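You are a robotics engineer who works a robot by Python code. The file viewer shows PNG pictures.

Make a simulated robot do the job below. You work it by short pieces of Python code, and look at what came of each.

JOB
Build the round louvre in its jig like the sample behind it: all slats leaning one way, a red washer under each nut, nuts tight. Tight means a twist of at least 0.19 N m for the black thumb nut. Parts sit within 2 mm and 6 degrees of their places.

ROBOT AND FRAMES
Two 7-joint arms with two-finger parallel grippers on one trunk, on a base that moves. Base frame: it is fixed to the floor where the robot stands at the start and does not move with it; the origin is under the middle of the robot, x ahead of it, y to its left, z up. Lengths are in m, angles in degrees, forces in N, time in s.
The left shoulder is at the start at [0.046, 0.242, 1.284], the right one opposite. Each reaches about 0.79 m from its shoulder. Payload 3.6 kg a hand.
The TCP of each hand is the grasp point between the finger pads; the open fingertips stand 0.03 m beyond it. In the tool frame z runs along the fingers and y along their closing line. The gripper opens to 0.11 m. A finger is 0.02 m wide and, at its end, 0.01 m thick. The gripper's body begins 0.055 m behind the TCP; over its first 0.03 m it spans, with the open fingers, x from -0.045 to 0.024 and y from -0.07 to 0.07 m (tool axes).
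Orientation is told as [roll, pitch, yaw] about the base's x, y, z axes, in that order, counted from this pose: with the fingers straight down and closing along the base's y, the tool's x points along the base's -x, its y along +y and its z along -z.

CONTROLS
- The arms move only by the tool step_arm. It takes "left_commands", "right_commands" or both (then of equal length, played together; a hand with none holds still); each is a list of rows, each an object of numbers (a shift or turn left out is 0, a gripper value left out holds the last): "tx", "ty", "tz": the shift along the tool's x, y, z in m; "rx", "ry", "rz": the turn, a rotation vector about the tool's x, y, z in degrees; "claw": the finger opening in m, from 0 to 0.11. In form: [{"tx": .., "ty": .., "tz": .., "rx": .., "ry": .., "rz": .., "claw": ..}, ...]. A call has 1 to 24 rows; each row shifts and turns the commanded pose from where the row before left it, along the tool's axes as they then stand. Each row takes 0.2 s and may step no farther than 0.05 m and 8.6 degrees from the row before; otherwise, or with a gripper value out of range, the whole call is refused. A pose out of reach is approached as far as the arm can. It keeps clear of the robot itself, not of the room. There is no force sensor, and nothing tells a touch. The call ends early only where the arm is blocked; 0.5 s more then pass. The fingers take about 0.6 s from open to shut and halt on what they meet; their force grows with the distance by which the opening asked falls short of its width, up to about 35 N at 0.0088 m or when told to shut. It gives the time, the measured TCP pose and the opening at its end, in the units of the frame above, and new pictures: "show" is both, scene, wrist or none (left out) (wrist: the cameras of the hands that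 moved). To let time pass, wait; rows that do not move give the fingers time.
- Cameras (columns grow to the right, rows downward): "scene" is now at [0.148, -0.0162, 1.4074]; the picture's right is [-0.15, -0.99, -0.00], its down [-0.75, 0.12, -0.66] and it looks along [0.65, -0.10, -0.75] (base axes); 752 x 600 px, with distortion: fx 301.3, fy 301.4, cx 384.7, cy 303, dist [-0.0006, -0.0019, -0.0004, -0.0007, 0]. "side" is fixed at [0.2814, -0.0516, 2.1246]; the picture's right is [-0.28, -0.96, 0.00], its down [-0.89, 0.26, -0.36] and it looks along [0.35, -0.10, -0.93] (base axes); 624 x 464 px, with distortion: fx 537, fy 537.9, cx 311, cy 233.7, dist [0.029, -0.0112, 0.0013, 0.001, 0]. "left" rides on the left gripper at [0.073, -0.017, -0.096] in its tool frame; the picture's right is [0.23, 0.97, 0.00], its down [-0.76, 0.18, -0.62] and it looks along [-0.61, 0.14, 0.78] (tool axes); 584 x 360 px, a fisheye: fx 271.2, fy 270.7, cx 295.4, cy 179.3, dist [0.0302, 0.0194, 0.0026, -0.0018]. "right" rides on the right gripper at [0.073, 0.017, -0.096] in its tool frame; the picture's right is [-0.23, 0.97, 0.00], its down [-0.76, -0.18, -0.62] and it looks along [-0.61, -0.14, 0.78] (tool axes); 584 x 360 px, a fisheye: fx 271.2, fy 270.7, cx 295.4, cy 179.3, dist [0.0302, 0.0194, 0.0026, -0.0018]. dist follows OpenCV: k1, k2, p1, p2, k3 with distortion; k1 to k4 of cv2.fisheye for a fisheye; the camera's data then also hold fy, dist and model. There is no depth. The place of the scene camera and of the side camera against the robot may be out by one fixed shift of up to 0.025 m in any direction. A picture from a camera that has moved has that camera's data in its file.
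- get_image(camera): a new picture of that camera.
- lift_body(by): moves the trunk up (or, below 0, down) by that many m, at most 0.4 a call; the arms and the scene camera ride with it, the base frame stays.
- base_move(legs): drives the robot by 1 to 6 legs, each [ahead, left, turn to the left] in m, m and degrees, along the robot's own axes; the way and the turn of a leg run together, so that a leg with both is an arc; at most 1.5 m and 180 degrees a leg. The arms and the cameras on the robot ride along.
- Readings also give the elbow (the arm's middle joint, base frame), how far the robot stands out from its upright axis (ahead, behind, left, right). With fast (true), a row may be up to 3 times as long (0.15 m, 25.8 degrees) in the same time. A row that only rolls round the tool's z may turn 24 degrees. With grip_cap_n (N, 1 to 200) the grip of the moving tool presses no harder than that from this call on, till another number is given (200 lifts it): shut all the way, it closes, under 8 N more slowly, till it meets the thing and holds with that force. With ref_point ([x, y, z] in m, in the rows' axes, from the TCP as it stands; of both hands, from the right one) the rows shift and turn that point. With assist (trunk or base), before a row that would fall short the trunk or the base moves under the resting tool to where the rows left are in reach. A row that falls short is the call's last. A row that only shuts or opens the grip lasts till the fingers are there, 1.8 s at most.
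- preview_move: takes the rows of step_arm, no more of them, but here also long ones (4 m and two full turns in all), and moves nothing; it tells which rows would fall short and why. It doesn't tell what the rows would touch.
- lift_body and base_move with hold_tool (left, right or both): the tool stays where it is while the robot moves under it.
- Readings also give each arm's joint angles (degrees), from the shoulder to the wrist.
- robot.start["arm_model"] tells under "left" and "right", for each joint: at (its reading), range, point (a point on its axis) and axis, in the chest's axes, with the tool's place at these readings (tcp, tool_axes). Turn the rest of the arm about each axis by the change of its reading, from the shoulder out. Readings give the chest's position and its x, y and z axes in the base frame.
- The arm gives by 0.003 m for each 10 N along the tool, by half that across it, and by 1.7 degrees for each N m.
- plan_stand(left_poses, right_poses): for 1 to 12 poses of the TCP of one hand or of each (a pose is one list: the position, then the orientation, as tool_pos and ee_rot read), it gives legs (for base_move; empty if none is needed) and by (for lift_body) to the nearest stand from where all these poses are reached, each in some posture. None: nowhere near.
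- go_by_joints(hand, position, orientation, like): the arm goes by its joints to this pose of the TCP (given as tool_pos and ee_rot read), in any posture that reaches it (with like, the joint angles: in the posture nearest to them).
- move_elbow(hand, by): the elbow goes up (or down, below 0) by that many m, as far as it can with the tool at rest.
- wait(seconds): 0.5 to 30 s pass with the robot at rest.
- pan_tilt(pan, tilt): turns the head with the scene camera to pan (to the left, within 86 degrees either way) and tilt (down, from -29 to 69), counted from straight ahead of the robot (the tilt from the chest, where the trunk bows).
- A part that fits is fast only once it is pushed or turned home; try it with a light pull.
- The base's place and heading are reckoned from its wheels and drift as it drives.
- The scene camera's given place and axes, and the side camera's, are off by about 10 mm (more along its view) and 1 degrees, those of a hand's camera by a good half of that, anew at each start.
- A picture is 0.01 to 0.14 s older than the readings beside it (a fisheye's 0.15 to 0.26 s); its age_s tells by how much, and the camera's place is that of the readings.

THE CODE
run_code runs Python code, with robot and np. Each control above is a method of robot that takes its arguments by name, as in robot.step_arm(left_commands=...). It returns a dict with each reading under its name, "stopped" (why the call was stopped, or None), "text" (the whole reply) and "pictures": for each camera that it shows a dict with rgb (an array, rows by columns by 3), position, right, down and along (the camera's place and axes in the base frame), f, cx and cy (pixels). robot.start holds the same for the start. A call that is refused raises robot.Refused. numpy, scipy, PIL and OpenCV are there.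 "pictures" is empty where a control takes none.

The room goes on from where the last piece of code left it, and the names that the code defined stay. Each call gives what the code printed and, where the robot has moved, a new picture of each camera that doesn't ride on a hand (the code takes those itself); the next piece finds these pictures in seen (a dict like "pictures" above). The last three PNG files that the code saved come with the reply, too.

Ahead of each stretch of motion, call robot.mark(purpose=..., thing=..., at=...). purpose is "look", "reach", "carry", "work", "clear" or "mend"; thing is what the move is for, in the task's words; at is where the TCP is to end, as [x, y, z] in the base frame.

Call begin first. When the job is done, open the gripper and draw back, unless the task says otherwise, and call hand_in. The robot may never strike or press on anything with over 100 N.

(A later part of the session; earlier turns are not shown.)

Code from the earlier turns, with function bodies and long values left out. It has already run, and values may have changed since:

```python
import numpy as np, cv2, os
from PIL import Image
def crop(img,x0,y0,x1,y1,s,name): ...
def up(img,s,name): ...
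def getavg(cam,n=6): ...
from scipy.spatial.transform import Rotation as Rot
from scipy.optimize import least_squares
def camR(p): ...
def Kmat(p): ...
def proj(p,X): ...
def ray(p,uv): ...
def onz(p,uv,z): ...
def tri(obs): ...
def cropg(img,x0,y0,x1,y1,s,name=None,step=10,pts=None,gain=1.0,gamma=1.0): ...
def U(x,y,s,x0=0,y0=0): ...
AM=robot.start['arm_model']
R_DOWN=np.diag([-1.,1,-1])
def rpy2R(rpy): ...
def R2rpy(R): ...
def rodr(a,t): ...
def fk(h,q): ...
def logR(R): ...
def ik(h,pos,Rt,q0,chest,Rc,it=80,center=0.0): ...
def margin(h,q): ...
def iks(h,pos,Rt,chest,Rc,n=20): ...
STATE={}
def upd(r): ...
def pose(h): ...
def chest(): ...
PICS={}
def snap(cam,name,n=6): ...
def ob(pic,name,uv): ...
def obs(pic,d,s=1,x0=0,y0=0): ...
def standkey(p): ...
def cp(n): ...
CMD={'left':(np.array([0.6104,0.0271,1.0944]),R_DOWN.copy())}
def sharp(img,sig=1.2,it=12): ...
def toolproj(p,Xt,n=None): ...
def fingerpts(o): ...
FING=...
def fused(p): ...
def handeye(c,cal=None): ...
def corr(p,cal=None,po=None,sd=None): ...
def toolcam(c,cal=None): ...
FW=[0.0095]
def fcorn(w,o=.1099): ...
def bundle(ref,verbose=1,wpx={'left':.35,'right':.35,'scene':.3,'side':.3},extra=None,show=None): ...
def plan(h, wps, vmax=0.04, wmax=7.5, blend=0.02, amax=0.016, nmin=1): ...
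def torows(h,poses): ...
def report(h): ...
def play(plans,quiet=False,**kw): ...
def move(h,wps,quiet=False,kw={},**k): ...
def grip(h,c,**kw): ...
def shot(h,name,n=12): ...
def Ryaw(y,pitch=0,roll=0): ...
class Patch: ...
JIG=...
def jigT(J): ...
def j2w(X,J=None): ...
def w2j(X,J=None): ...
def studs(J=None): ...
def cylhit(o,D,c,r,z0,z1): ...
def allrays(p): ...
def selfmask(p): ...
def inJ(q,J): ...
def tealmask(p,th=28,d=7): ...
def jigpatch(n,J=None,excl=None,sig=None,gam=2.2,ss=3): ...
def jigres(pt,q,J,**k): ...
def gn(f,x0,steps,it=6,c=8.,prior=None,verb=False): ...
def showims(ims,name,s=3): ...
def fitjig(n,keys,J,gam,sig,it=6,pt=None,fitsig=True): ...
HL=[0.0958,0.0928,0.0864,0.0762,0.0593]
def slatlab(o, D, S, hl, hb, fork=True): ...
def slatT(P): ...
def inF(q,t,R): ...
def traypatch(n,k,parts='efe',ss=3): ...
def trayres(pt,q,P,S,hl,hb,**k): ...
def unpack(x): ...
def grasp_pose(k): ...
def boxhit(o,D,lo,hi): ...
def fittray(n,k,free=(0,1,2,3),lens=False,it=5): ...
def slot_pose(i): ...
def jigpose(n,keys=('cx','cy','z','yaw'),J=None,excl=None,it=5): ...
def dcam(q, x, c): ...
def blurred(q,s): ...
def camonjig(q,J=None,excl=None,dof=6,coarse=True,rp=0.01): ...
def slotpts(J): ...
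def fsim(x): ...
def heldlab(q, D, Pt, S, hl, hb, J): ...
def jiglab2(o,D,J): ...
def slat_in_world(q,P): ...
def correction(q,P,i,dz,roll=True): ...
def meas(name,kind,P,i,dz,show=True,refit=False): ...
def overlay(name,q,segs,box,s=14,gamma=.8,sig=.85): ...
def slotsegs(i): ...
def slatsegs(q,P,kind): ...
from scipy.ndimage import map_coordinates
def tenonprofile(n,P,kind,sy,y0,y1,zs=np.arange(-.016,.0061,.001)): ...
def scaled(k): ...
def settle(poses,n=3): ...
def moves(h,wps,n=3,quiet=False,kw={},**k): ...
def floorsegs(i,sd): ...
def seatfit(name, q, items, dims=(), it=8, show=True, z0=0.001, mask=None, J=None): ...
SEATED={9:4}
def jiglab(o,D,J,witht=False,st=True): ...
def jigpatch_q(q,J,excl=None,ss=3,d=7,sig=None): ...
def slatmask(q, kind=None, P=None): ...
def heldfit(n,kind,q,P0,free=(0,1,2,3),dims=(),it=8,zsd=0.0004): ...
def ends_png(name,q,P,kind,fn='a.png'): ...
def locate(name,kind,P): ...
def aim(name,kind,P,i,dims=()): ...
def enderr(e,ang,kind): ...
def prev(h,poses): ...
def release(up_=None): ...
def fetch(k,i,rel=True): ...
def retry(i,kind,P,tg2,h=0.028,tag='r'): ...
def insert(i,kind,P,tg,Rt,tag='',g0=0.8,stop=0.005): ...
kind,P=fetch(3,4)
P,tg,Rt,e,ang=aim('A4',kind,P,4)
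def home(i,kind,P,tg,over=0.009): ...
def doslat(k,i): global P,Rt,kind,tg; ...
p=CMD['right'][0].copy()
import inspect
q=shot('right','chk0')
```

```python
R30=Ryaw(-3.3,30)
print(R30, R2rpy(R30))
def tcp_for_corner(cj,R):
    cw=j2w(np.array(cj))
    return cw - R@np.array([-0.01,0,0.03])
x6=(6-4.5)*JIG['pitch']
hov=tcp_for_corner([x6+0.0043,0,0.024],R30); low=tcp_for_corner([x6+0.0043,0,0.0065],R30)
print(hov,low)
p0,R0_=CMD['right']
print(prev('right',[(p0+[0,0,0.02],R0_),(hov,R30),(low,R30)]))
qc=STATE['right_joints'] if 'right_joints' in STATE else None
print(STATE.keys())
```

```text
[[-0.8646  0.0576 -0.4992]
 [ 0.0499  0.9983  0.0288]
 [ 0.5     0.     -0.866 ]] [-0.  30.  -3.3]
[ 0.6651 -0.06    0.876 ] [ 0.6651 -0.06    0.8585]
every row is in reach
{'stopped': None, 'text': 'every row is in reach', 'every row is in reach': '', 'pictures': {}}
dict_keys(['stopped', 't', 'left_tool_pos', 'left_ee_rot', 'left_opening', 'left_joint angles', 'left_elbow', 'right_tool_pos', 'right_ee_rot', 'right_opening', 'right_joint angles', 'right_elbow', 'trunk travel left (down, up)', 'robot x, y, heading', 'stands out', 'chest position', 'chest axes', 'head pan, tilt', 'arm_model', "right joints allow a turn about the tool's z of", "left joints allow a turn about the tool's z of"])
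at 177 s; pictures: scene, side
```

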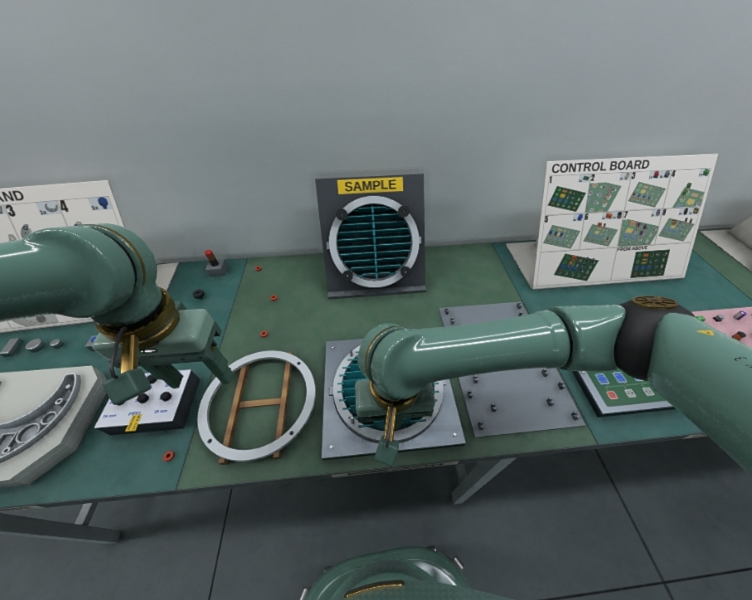

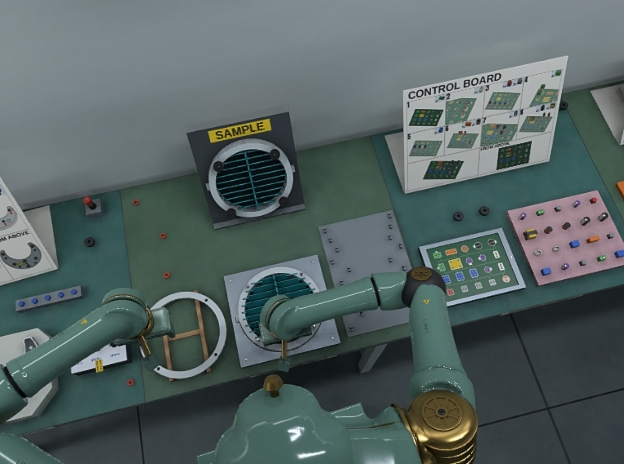

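```python
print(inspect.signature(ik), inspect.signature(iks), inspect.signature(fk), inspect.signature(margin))
q0=np.array(STATE['right_joint angles']); print(q0, STATE['right_elbow'])
for j in AM['right']['joints'] if 'joints' in AM['right'] else AM['right']: print(j)
q=q0
for t in np.linspace(0,1,6):
    pp_=p0*(1-t)+hov*t; RR=Ryaw(-3.3,30*t)
    out=ik('right',pp_,RR,q,*chest())
    q=out[0]; print(np.round(q,1), out[1:], margin('right',q))
```

```text
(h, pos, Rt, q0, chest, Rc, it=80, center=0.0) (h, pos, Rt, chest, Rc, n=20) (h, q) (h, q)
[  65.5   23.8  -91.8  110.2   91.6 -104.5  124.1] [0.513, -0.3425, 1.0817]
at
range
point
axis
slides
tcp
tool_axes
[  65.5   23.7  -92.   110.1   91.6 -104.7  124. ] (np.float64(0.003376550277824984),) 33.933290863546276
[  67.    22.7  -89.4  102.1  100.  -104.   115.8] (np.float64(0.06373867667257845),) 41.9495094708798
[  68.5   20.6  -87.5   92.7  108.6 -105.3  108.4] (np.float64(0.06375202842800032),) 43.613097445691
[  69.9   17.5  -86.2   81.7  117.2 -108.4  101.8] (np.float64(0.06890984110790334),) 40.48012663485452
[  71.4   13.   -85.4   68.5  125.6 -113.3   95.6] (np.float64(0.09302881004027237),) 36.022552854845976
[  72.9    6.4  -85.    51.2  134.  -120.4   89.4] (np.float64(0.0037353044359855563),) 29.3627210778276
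at 177 s; pictures: none, as the robot has not moved
```

```python
p0,R0_=CMD['right']
robot.mark(purpose='clear',thing='seated slat',at=(p0+[0,0,0.018]).tolist())
pl=np.array([p0[0],p0[1],0.8567])
play({'right':[(pl,R0_,0.0),(pl,R0_,0.012),(pl,R0_,0.018)]},quiet=True)
robot.mark(purpose='mend',thing='loose slat in slot 6',at=hov.tolist())
moves('right',[(pl+[0.003,0,0.024],R0_,0.018),(hov+[0,0,0.004],R30,0.018)],n=3,vmax=0.025,blend=0.012)
q=shot('right','r6a')
up(sharp(PICS['r6a']['rgb'],1.2),2,'a.png')
```

```text
right t 179.8 cmd [ 0.6651 -0.06    0.88  ] [ 0.  30.  -3.3] err mm [-0.2 -0.9  0.9] deg [ 0.27  0.18 -0.05] open 0.0178 q [73.4, 7.0, -84.9, 52.7, 134.9, -121.0, 90.4]
at 180 s; pictures: scene, side, a.png
```

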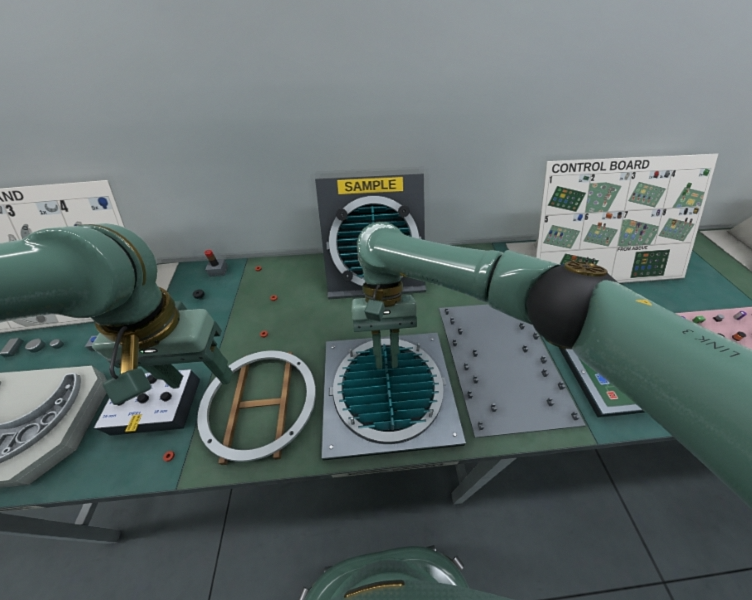

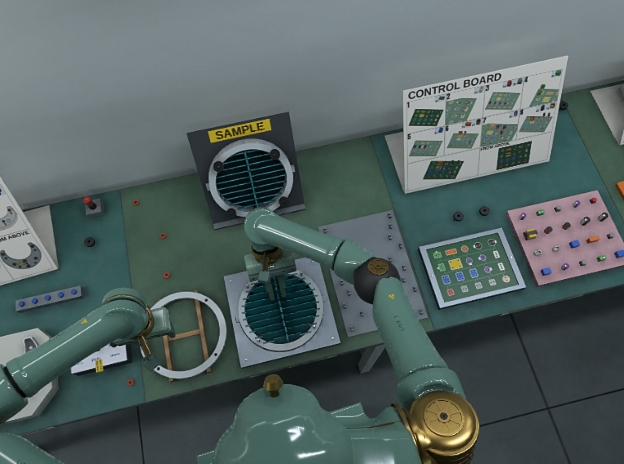

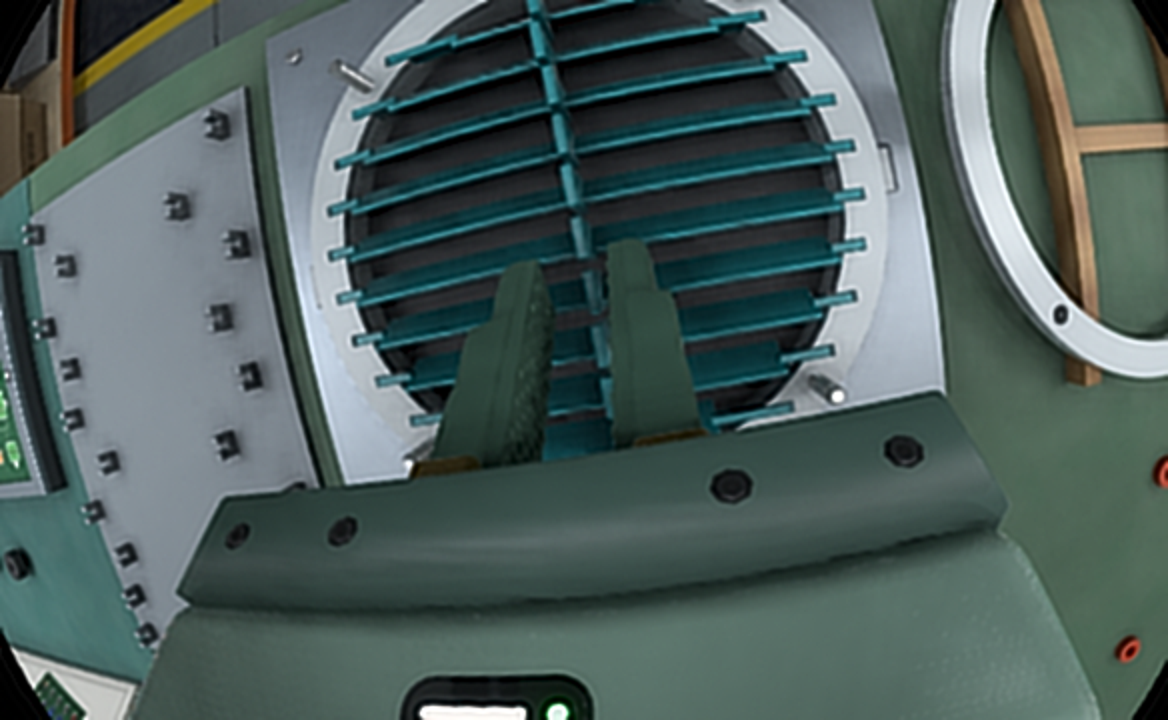

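```python
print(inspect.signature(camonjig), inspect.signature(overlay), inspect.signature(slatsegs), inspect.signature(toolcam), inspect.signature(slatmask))
q=cp('r6a')
print(q.keys())
res=camonjig(q,excl=slatmask(q),rp=.002)
print(type(res), (len(res) if isinstance(res,tuple) else ''))
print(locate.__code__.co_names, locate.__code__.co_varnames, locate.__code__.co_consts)
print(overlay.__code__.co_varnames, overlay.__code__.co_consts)
```

```text
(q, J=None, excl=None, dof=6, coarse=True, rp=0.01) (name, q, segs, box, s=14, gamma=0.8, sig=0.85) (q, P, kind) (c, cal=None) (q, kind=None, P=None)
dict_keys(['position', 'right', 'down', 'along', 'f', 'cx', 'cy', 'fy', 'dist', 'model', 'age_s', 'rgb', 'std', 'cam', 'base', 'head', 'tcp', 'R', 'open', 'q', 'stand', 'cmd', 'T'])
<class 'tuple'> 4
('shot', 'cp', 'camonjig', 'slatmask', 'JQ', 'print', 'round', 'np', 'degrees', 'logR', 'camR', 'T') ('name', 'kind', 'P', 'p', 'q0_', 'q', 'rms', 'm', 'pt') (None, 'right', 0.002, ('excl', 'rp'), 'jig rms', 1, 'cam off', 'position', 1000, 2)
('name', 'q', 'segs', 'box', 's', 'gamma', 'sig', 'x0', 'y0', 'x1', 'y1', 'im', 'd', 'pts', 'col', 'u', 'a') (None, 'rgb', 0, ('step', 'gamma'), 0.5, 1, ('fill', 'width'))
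at 180 s; pictures: none, as the robot has not moved
```

```python
qf,rms,m,pt=res
print(rms, (qf['position']-q['position'])*1000, np.degrees(logR(camR(qf)@camR(q).T)))
print(q['T'], qf['T'])
def tool_from_cam(q,qf):
    # tool pose implied by fitted camera
    Rq=camR(q); Rf=camR(qf)
    return Rq,Rf
print(camR(q), q['right'],q['down'],q['along'])
segs=[]
for i in range(3,10):
    xi=(i-4.5)*JIG['pitch']
    a=np.array([[xi-.007,-.0015,.014],[xi+.007,-.0015,.014],[xi+.007,.0015,.014],[xi-.007,.0015,.014],[xi-.007,-.0015,.014]])
    segs.append((np.array([j2w(x) for x in a]),(255,255,0) if i==6 else (255,0,0)))
overlay('r6a',qf,segs,(235,70,345,225),s=8)
```

```text
6.012422737864834 [ 1.5579  0.6183 -0.8062] [0.015  0.1582 0.1869]
(array([ 0.6651, -0.0604,  0.8811]), array([[-0.8631,  0.0583, -0.5017],
       [ 0.0479,  0.9983,  0.0336],
       [ 0.5028,  0.005 , -0.8644]])) (array([ 0.6651, -0.0604,  0.8811]), array([[-0.8631,  0.0583, -0.5017],
       [ 0.0479,  0.9983,  0.0336],
       [ 0.5028,  0.005 , -0.8644]]))
[[ 0.2512  0.9609  0.1167]
 [ 0.9609 -0.2331 -0.1497]
 [-0.1166  0.1497 -0.9818]] [ 0.2512  0.9609 -0.1166] [ 0.9609 -0.2331  0.1497] [ 0.1167 -0.1497 -0.9818]
at 180 s; pictures: none, as the robot has not moved
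```

```python
im=overlay('r6a',qf,segs,(235,70,345,225),s=7)
print(type(im))
(im if isinstance(im,Image.Image) else Image.fromarray(im)).save('a.png')
```

```text
<class 'numpy.ndarray'>
at 180 s; pictures: a.png
```

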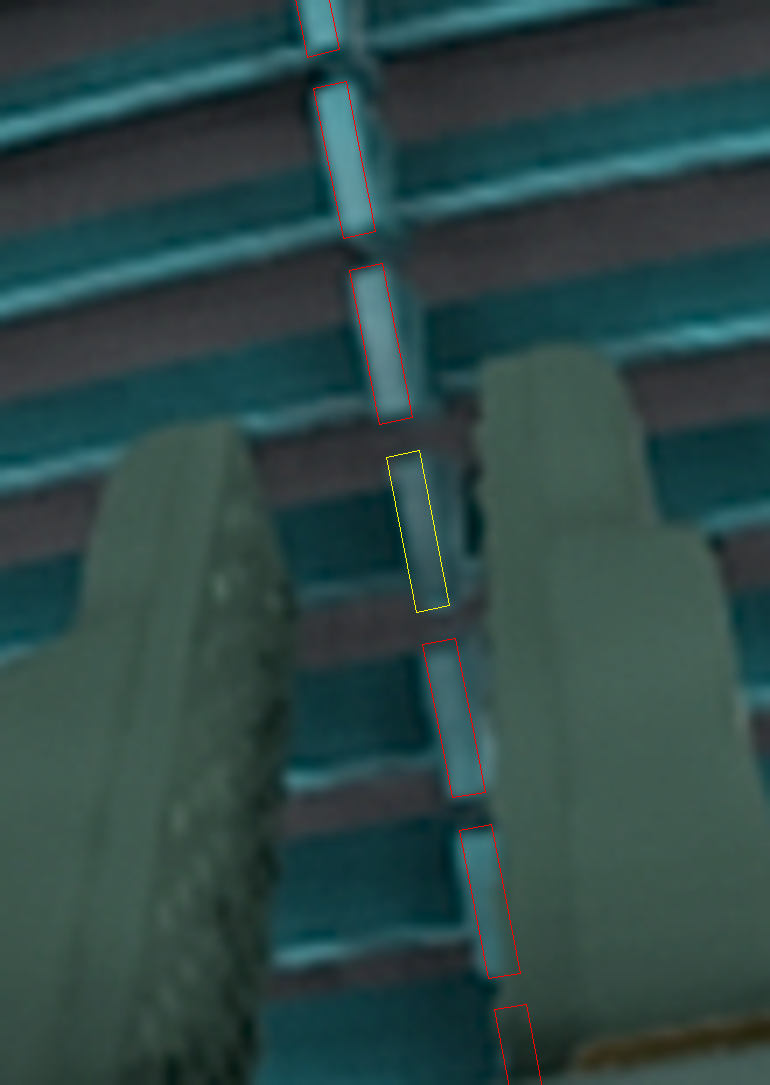

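```python
def tooltrue(q,qf):
    Rq=camR(q).T if False else camR(q); Rf=camR(qf)
    # camR has columns right,down,along
    dR=Rf@Rq.T
    tp,tR=q['T']
    return qf['position']+dR@(tp-q['position']), dR@tR
tp,tR=tooltrue(q,qf)
print(tp,R2rpy(tR))
for cx_ in (-0.01,0.01):
    print(cx_, w2j(tp+tR@np.array([cx_,0,0.03]))*1000)
segs=[]
for sy in (-1,1):
    a=np.array([[0.01,sy*0.009,0.0],[0.01,sy*0.009,0.03],[-0.01,sy*0.009,0.03],[-0.01,sy*0.009,0.0]])
    segs.append((a@tR.T+tp,(255,255,0)))
    a=np.array([[0.01,sy*0.009,0.03],[0.01,sy*0.019,0.03],[0.01,sy*0.019,0.0]])
    segs.append((a@tR.T+tp,(255,0,0)))
Image.fromarray(overlay('r6a',qf,segs,(225,105,345,225),s=8)).save('a.png')
```

```text
[ 0.6664 -0.0597  0.8802] [ 0.3369 30.341  -2.9888]
-0.01 [30.927   0.5691 28.2158]
0.01 [13.6667  0.4614 38.3187]
at 180 s; pictures: a.png
```

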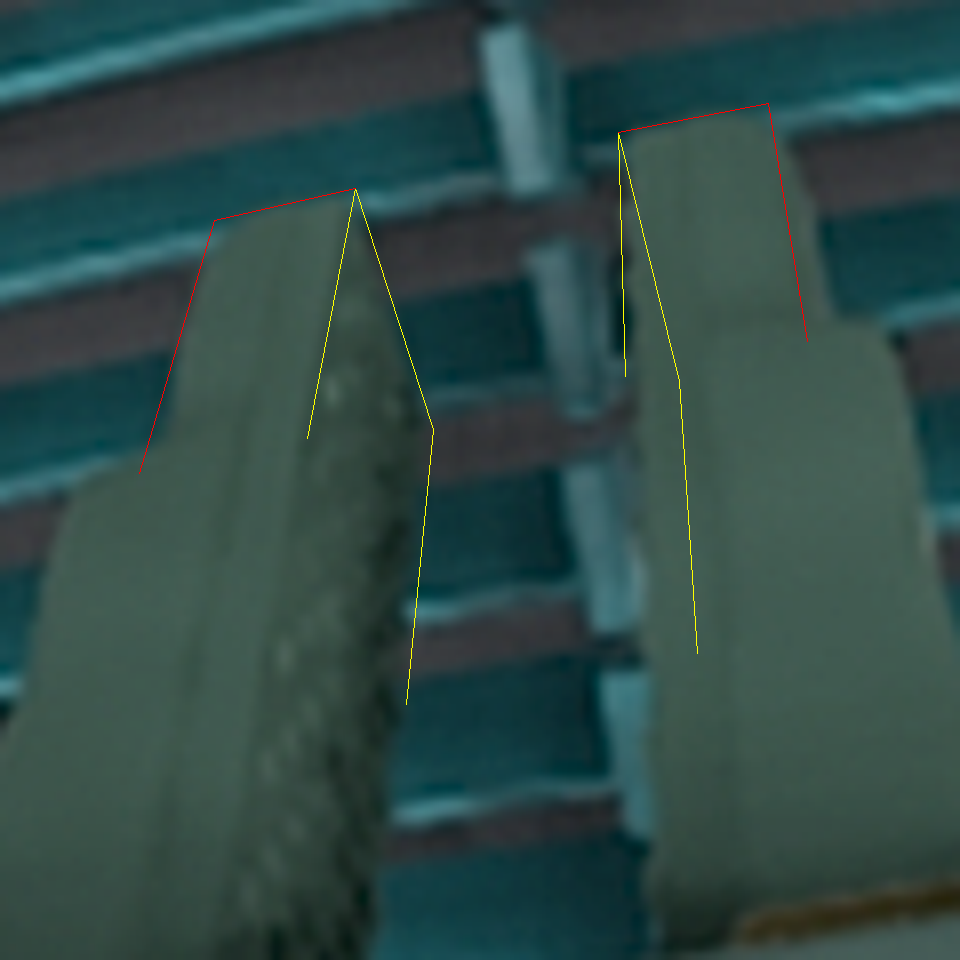

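```python
Rjw=Ryaw(JIG['yaw'])@R_DOWN.T
d=Rjw@np.array([-0.0010,-0.0004,-0.0218])
g6=CMD['right'][0]+d
robot.mark(purpose='mend',thing='loose slat in slot 6',at=g6.tolist())
moves('right',[(g6,R30,0.018)],n=1,vmax=0.012,quiet=True)
grip('right',0.0)
q=shot('right','r6b'); q=cp('r6b')
qf,rms,m,pt=camonjig(q,excl=slatmask(q),rp=.002)
tp,tR=tooltrue(q,qf); print(rms,w2j(tp+tR@np.array([-0.01,0,0.03]))*1000,R2rpy(tR))
up(sharp(PICS['r6b']['rgb'],1.2),2,'a.png')
```

```text
right t 181.6 cmd [ 0.664  -0.0604  0.8582] [-0.  30.  -3.3] err mm [-1.  -0.   0.6] deg [ 0.18  0.09 -0.  ] open 0.0031 q [71.2, 5.4, -84.7, 48.9, 131.6, -119.0, 86.9]
5.888649029935778 [29.703   0.8626  6.4877] [ 0.3544 30.3143 -2.9941]
at 182 s; pictures: scene, side, a.png
```

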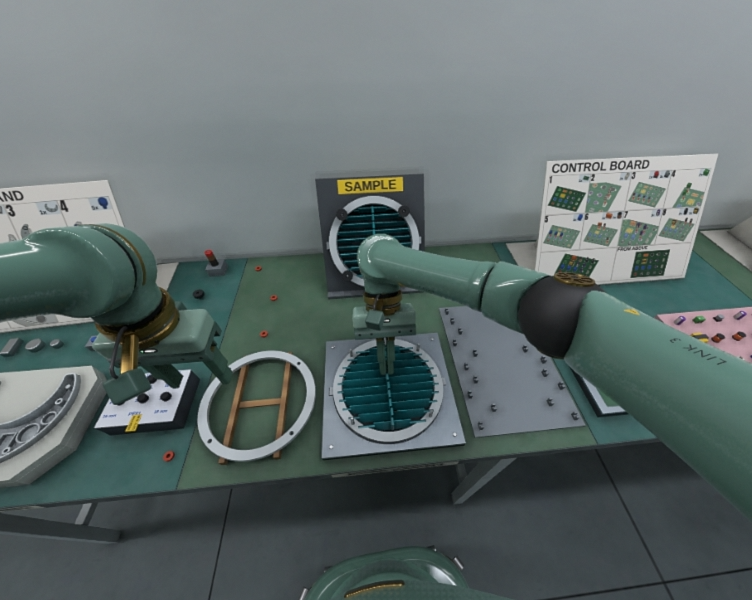

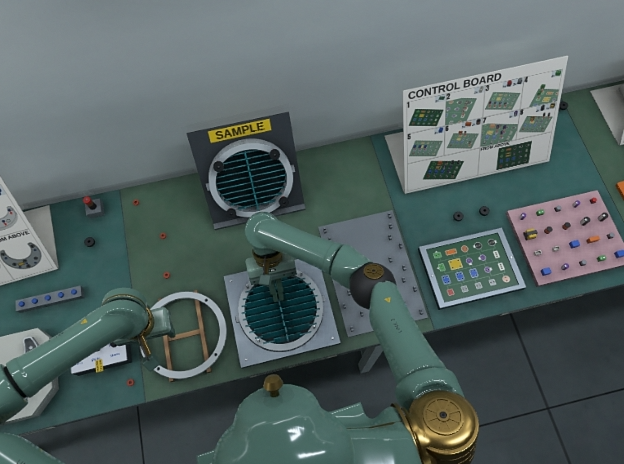

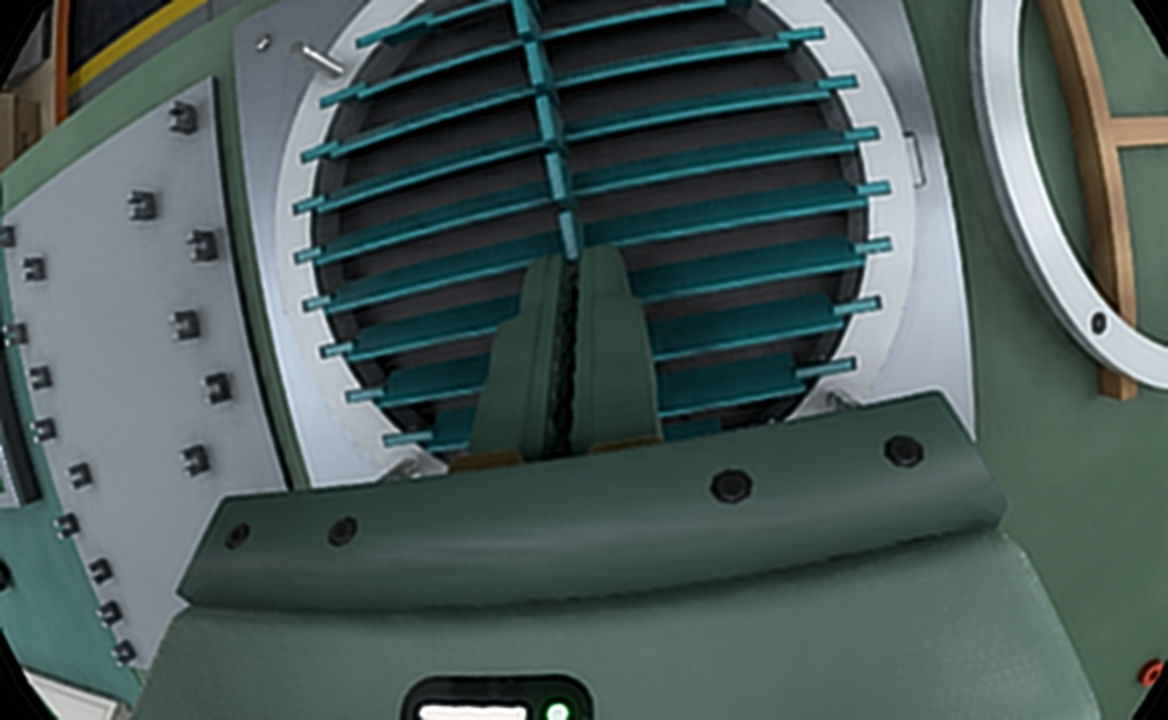

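```python
def shift(a,b,c,r=9):
    A=cv2.cvtColor(np.asarray(a,np.float32),cv2.COLOR_RGB2GRAY); B=cv2.cvtColor(np.asarray(b,np.float32),cv2.COLOR_RGB2GRAY)
    yy,xx=np.mgrid[-r:r+1,-r:r+1]; w=np.exp(-(xx**2+yy**2)/(2*(r/1.6)**2))
    pa=map_coordinates(A,[c[1]+yy,c[0]+xx],order=3,mode='nearest')
    def f(v):
        pb=map_coordinates(B,[c[1]+yy+v[1],c[0]+xx+v[0]],order=3,mode='nearest')
        return ((pb*v[2]+v[3]-pa)*w).ravel()
    return least_squares(f,[0,0,1,0],diff_step=None,x_scale=[1,1,.1,10]).x[:2]
def endpx(qf,i,sy):
    xi=(i-4.5)*JIG['pitch']; k=SEATED[i]
    return proj(qf,j2w(np.array([xi,sy*(HL[k]-0.001),0]))[None])[0]
print(HL)
Q6=qf
def pulltest(n0,n1,qf=None):
    qf=qf or Q6
    a,b=PICS[n0]['rgb'],PICS[n1]['rgb']
    for i in (4,5,6,7,8):
        print(i,[np.round(shift(a,b,endpx(qf,i,sy),5),2).tolist() for sy in (-1,1)])
    print('tray',np.round(shift(a,b,(71,103),7),2),'topring hole',np.round(shift(a,b,(549,161),7),2),'bolt',np.round(shift(a,b,(131,21),5),2))
robot.mark(purpose='mend',thing='loose slat in slot 6: light pull',at=(g6+[0,0,0.002]).tolist())
moves('right',[(g6+[0,0,0.002],R30,0.0)],n=2)
shot('right','r6c'); pulltest('r6b','r6c')
```

```text
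[0.0964, 0.0934, 0.087, 0.0766, 0.0596]
right t 182.3 cmd [ 0.664  -0.0604  0.8602] [-0.  30.  -3.3] err mm [-0.6  0.9  1.2] deg [ 0.18  0.19 -0.  ] open 0.0031 q [71.4, 5.4, -84.7, 48.9, 131.9, -119.2, 87.0]
4 [[0.02, -0.02], [-0.24, -0.09]]
5 [[1.21, -0.69], [-0.01, -0.05]]
6 [[0.07, -0.1], [0.01, -0.31]]
7 [[0.02, -0.01], [-0.37, -0.21]]
8 [[0.26, -1.15], [-0.02, -0.02]]
tray [ 0.27 -0.47] topring hole [-0.55 -0.48] bolt [0.16 0.76]
at 182 s; pictures: scene, side
```

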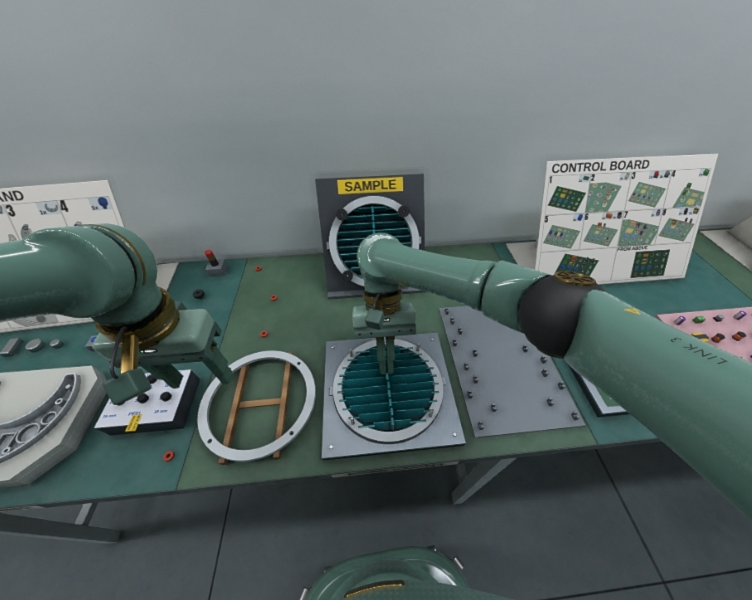

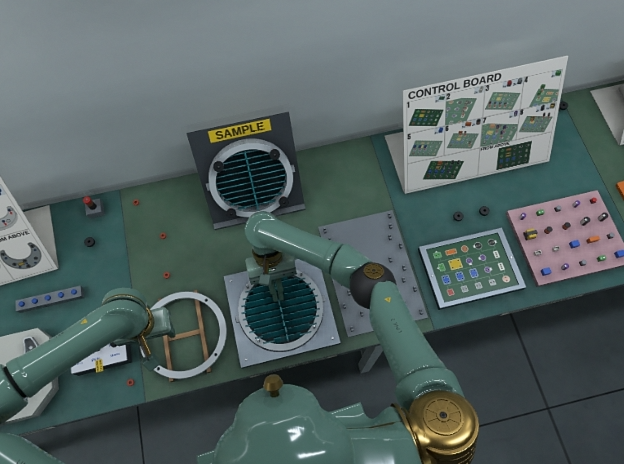

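```python
def shift(a,b,c,r=9):
    A=np.asarray(a,np.float64).mean(2); B=np.asarray(b,np.float64).mean(2)
    x0=int(c[0])-r-12;y0=int(c[1])-r-12
    from scipy.ndimage import spline_filter
    As=spline_filter(A,3);Bs=spline_filter(B,3)
    yy,xx=np.mgrid[-r:r+1,-r:r+1]; w=np.exp(-(xx**2+yy**2)/(2*(r/1.6)**2))
    pa=map_coordinates(As,[c[1]+yy,c[0]+xx],order=3,mode='nearest',prefilter=False)
    def f(v):
        pb=map_coordinates(Bs,[c[1]+yy+v[1],c[0]+xx+v[0]],order=3,mode='nearest',prefilter=False)
        return ((pb*v[2]+v[3]-pa)*w).ravel()
    return least_squares(f,[0.01,0.01,1,0],x_scale=[1,1,.1,10]).x[:2]
pulltest('r6b','r6c')
a=PICS['r6b']['rgb'].astype(float); b=PICS['r6c']['rgb'].astype(float)
up(np.clip(128+4*(b-a),0,255).astype(np.uint8),2,'a.png')
```

```text
4 [[0.99, -0.34], [-1.39, -0.12]]
5 [[1.2, -0.73], [-0.75, -0.42]]
6 [[0.84, -0.9], [-0.58, -0.68]]
7 [[0.87, -0.82], [-1.38, -0.75]]
8 [[0.71, -1.1], [-1.07, -0.95]]
tray [ 1.1  -0.23] topring hole [-1.77 -0.77] bolt [0.45 0.61]
at 182 s; pictures: a.png
```

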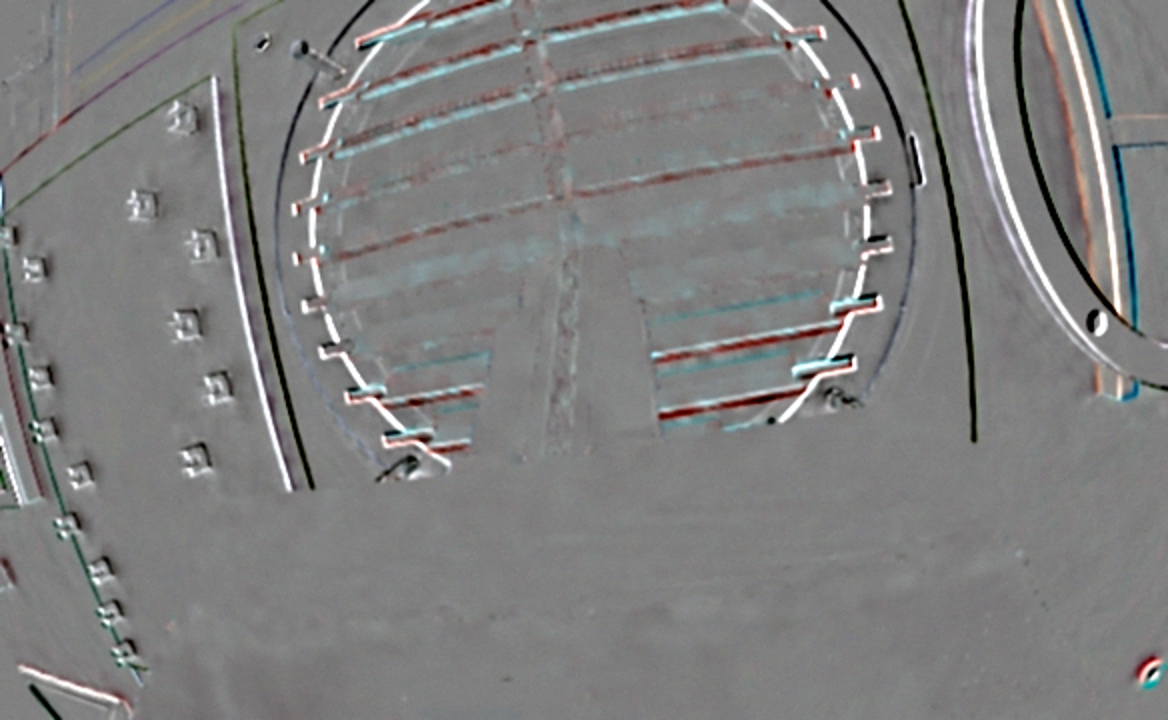

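```python
def slotseg(i,sy):
    xi=(i-4.5)*JIG['pitch']; k=SEATED[i]; y=JIG['y%d'%k]; yi=np.sqrt(JIG['Ri']**2-xi**2); w=JIG['sw']/2
    return np.array([j2w(np.array(p)) for p in [[xi-w,sy*yi,0],[xi-w,sy*y,0],[xi+w,sy*y,0],[xi+w,sy*yi,0]]])
ims=[]
for nm in ('r6b','r6c'):
    row=[]
    for box in ((140,115,200,210),(405,80,465,175)):
        row.append(overlay(nm,Q6,[],box,s=7,gamma=0.9))
    ims.append(np.hstack(row))
Image.fromarray(np.hstack(ims)).save('a.png')
```

```text
at 182 s; pictures: a.png
```

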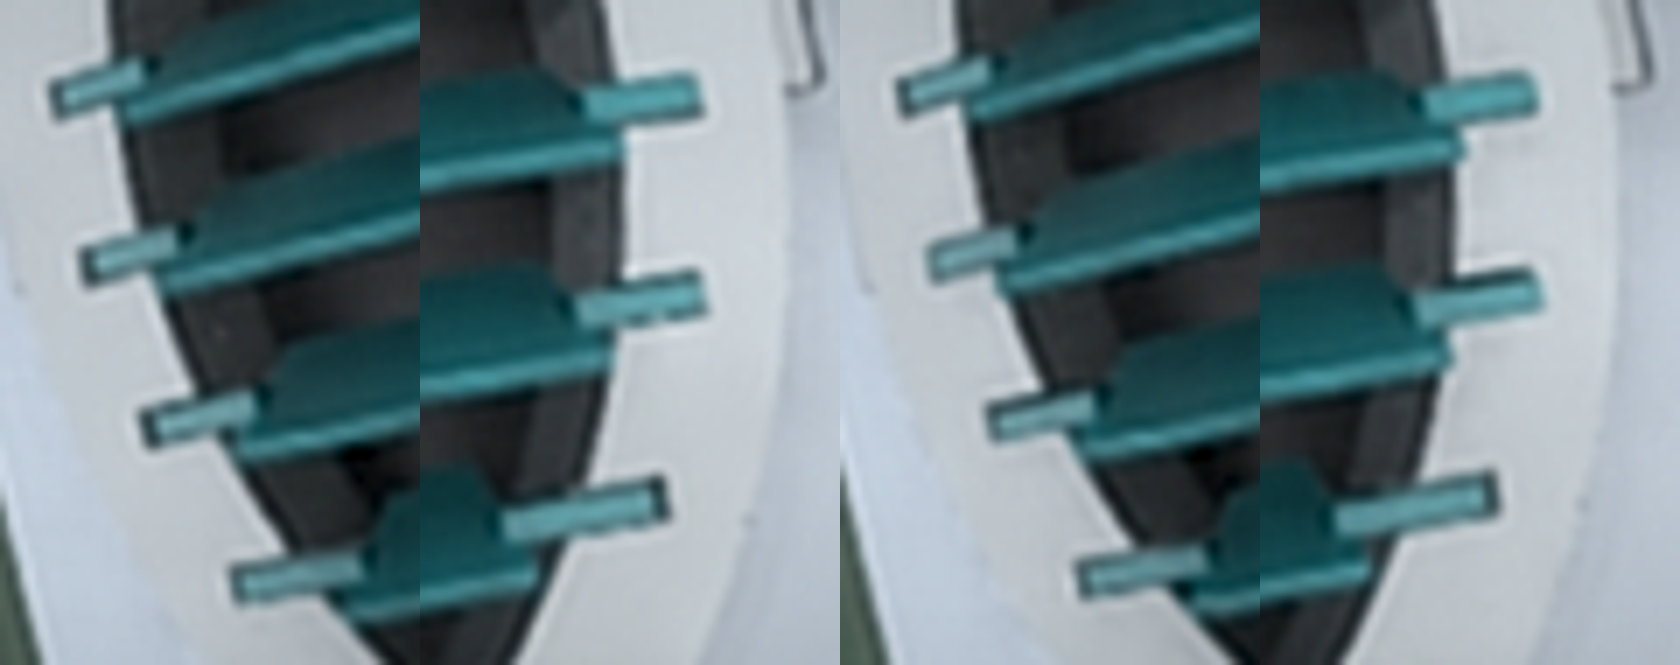

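```python
for i in range(10): print(i,[np.round(endpx(Q6,i,sy),1).tolist() for sy in (-1,1)])
ims=[]
for nm in ('r6b','r6c'):
    ims.append(overlay(nm,Q6,[],(140,50,460,230),s=4,gamma=0.8))
Image.fromarray(np.vstack(ims)).save('a.png')
ims=[]
for nm in ('r6b','r6c'):
    ims.append(overlay(nm,Q6,[],(255,70,325,180),s=9,gamma=0.7))
Image.fromarray(np.hstack(ims)).save('b.png')
```

```text
0 [[180.1, 21.0], [352.7, -24.8]]
1 [[161.7, 50.9], [385.7, -5.8]]
2 [[152.4, 78.1], [408.5, 16.3]]
3 [[148.5, 103.9], [425.0, 40.5]]
4 [[149.0, 128.5], [435.9, 66.3]]
5 [[153.4, 152.4], [441.7, 93.5]]
6 [[161.9, 175.6], [442.3, 121.8]]
7 [[175.0, 198.1], [437.0, 151.1]]
8 [[193.7, 220.0], [424.9, 181.5]]
9 [[221.9, 240.9], [401.8, 213.2]]
at 182 s; pictures: a.png, b.png
```

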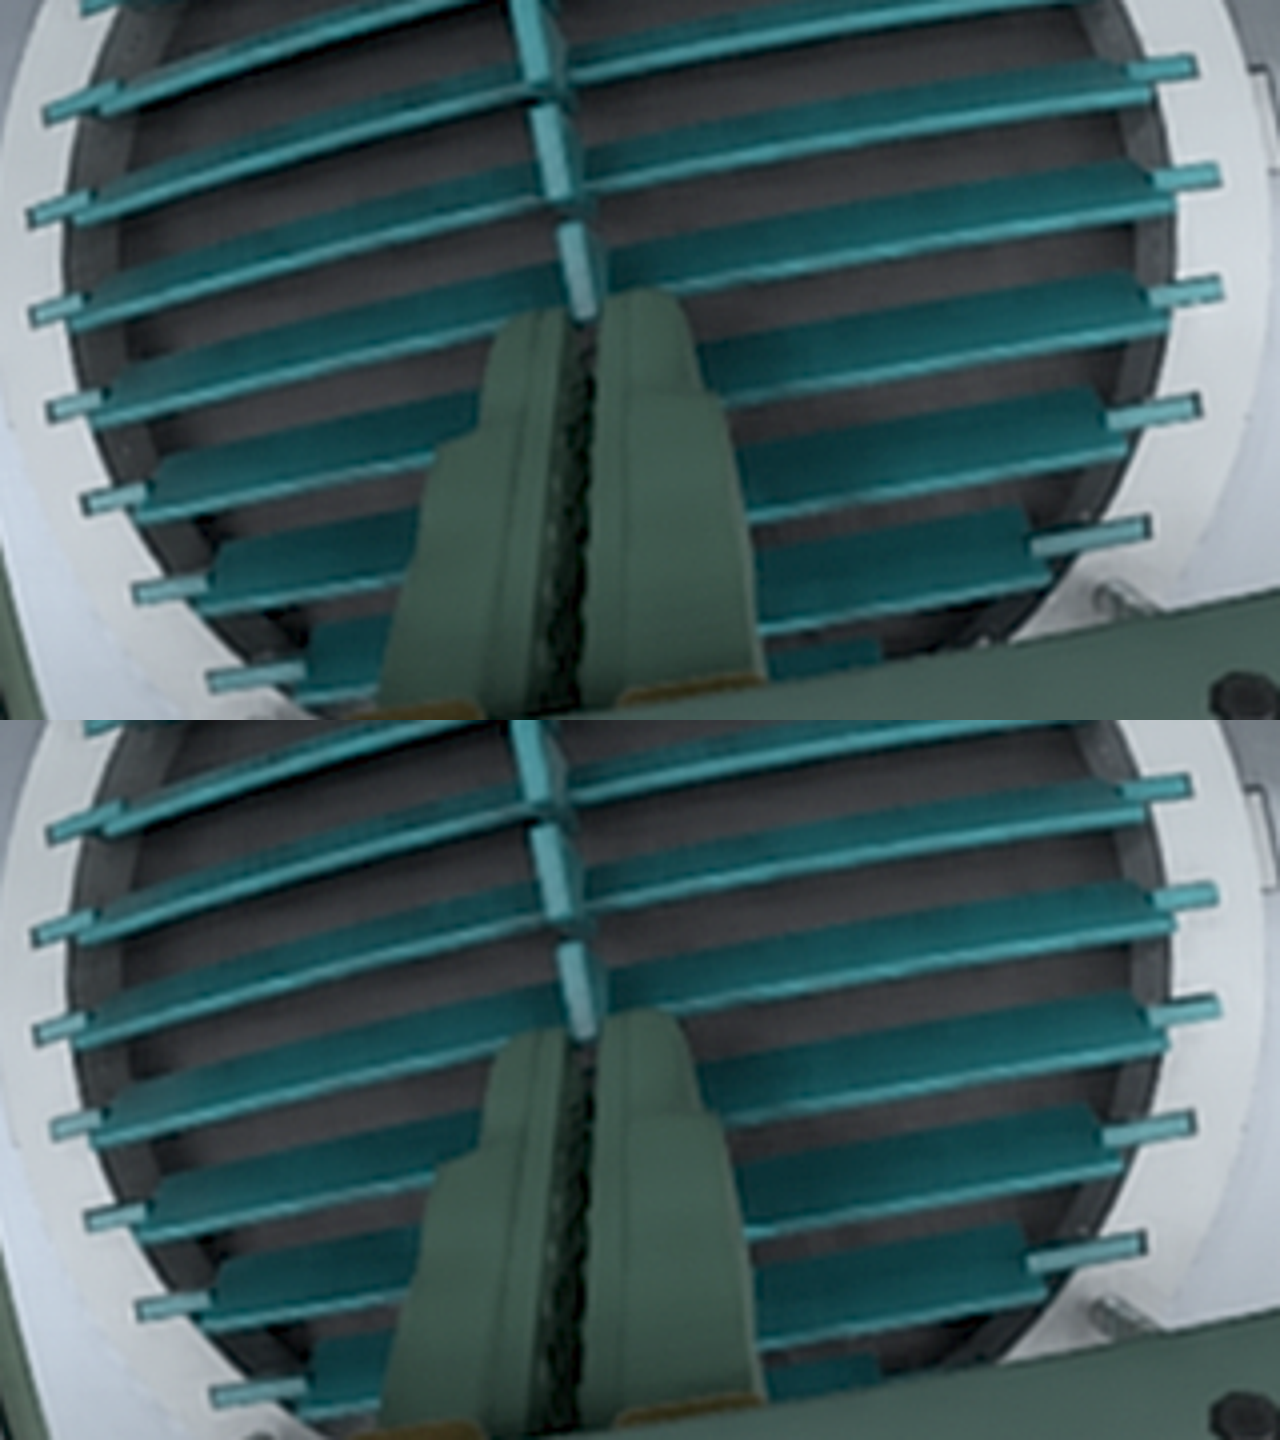

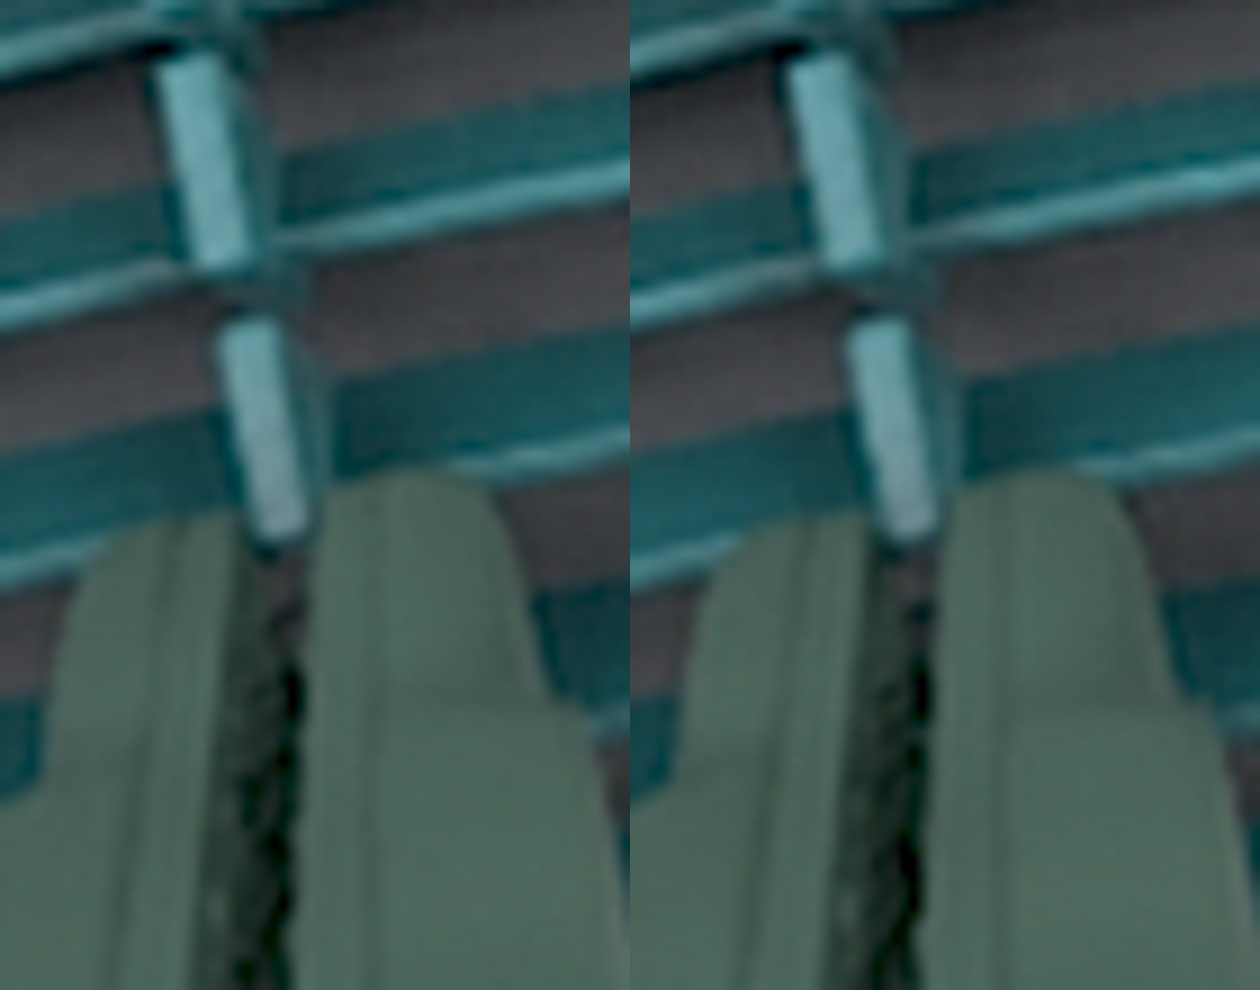

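```python
def teal(im):
    a=np.asarray(im,np.float64); t=(a[...,1]+a[...,2])/2-a[...,0]
    return np.repeat(t[...,None],3,2)
def pulltest(n0,n1,qf=None,slots=(2,3,4,5,6,7,8)):
    qf=qf or Q6
    a,b=PICS[n0]['rgb'],PICS[n1]['rgb']; ta,tb=teal(a),teal(b)
    for i in slots:
        o=[]
        for sy in (-1,1):
            xi=(i-4.5)*JIG['pitch']; k=SEATED[i]
            c=proj(qf,j2w(np.array([xi,sy*(HL[k]-0.007),-0.002]))[None])[0]
            o.append(shift(ta,tb,c,11))
        print(i,np.round(o,2).tolist(),'span change',round(o[1][0]-o[0][0],2))
    print('tray',np.round(shift(a,b,(71,103),7),2),'topring hole',np.round(shift(a,b,(549,161),7),2),'bolt',np.round(shift(a,b,(131,21),5),2),'key',np.round(shift(a,b,(458,80),9),2))
pulltest('r6b','r6c')
ta,tb=teal(PICS['r6b']['rgb']),teal(PICS['r6c']['rgb'])
up(np.clip(128+8*(tb-ta),0,255).astype(np.uint8)[:260,120:480],3,'a.png')
```

```text
2 [[0.83, 0.07], [-1.13, 0.43]] span change -1.96
3 [[1.16, -0.28], [-1.15, 0.18]] span change -2.31
4 [[1.03, -0.43], [-1.44, -0.09]] span change -2.46
5 [[-0.11, -0.02], [-0.15, 0.02]] span change -0.04
6 [[0.16, -0.15], [-0.26, -0.17]] span change -0.42
7 [[0.85, -0.99], [-1.16, -0.79]] span change -2.01
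8 [[0.39, -1.11], [-1.12, -1.12]] span change -1.51
tray [ 1.1  -0.23] topring hole [-1.77 -0.77] bolt [0.45 0.61] key [-1.94 -2.32]
at 182 s; pictures: a.png
```

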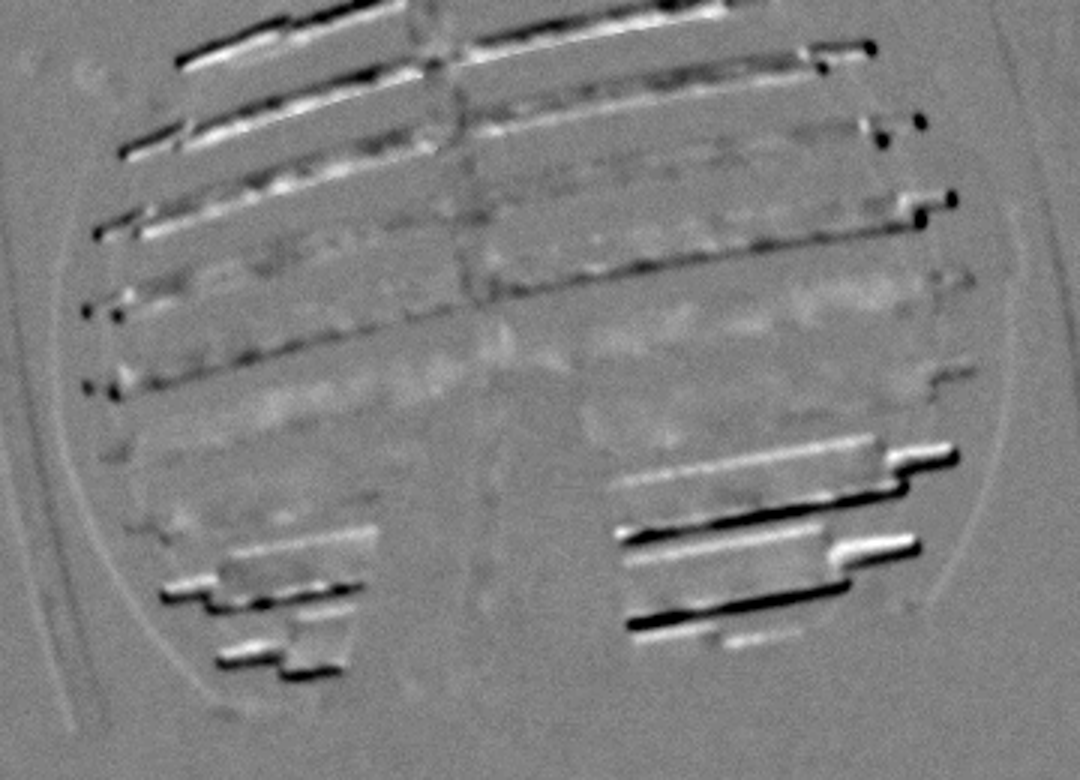

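```python
def camrel(n0,n1,qf,excl=(5,6),verbose=True):
    # motion of the camera relative to ring+seated slats between two near pictures (dense, plane at ring top)
    a=PICS[n0]['rgb'].astype(np.float64); b=PICS[n1]['rgb'].astype(np.float64)
    pts=[]
    for i in range(10):
        if i in excl: continue
        xi=(i-4.5)*JIG['pitch']; k=SEATED[i]
        for sy in (-1,1):
            P=j2w(np.array([xi,sy*(HL[k]-0.004),0.0])); c=proj(qf,P[None])[0]
            if 14<c[1]<215 and not selfmask(qf)[int(c[1])+8,int(c[0])]: pts.append((P,c,shift(a,b,c,9)))
    P=np.array([p[0] for p in pts]); c=np.array([p[1] for p in pts]); s=np.array([p[2] for p in pts])
    def f(v):
        dR=Rot.from_rotvec(v[3:]*1e-3).as_matrix()
        Pp=(P-qf['position']-v[:3]*1e-3)@dR+qf['position']
        return np.r_[(proj(qf,Pp)-c-s).ravel(), v[3:]*0.05]
    r=least_squares(f,np.zeros(6),loss='soft_l1',f_scale=0.15)
    if verbose: print(len(pts),'cam move mm',np.round(r.x[:3],2),'mrad',np.round(r.x[3:],2),'rms',np.round(np.sqrt(np.mean(r.fun**2)),3))
    return r.x
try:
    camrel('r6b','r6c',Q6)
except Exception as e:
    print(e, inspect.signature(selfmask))
for nm in ('r6a','r6b','r6c'):
    q=cp(nm); qf,rms,m,pt=camonjig(q,excl=slatmask(q),rp=.002)
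    tp,tR=tooltrue(q,qf); print(nm,rms,w2j(tp+tR@np.array([-0.01,0,0.03]))*1000,R2rpy(tR),(tp-q['cmd'][0])*1000)
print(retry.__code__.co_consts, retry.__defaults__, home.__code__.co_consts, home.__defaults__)
```

```text
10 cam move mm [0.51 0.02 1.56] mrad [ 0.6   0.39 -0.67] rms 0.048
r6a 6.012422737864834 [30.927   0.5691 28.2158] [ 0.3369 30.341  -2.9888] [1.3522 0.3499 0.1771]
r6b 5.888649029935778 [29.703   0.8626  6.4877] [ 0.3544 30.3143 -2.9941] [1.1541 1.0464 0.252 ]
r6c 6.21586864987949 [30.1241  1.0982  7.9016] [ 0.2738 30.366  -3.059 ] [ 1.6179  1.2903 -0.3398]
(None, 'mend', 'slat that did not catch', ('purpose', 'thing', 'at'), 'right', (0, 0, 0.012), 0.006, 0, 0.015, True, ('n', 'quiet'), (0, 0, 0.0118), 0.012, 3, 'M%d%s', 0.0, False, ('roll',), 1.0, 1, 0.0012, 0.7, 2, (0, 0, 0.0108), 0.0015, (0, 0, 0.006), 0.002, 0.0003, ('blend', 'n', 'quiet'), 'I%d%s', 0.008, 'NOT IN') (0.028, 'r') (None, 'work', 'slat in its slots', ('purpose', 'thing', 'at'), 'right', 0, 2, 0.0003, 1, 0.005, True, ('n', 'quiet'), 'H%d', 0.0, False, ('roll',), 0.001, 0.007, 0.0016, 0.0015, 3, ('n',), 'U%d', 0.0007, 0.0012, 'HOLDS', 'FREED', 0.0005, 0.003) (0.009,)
at 182 s; pictures: none, as the robot has not moved
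```

```python
g6b=g6+Rjw@np.array([0.0005,-0.0003,0.0020])
robot.mark(purpose='mend',thing='loose slat in slot 6',at=(g6b+[0,0,0.026]).tolist())
play({'right':[(g6-[0,0,0.0002],R30,0.0),(g6-[0,0,0.0002],R30,0.0),(g6,R30,0.010),(g6b,R30,0.010),(g6b,R30,0.010)]},quiet=True)
grip('right',0.0)
shot('right','r6d')
moves('right',[(g6b+[0,0,0.003],R30,0.0)],n=1,quiet=True)
shot('right','r6e')
pulltest('r6d','r6e'); v=camrel('r6d','r6e',Q6)
```

```text
right t 184.4 cmd [ 0.6645 -0.0607  0.8602] [-0.  30.  -3.3] err mm [-0.6  0.7  0.3] deg [ 0.19  0.29 -0.  ] open 0.0027 q [71.4, 5.3, -84.6, 48.6, 132.1, -119.4, 87.0]
2 [[0.07, 0.75], [-0.91, 0.89]] span change -0.98
3 [[0.35, 0.49], [-0.78, 0.76]] span change -1.14
4 [[0.22, 0.38], [-1.05, 0.66]] span change -1.26
5 [[0.24, 0.29], [-1.2, 0.45]] span change -1.43
6 [[0.14, -0.02], [-0.38, 0.11]] span change -0.52
7 [[0.18, 0.09], [-0.92, 0.23]] span change -1.1
8 [[0.02, -0.07], [-1.12, 0.19]] span change -1.14
tray [0.34 0.42] topring hole [-1.26  0.15] bolt [0.16 0.78] key [-1.17  0.38]
10 cam move mm [-0.12  0.43  0.88] mrad [0.07 0.06 0.04] rms 0.044
at 185 s; pictures: scene, side
```

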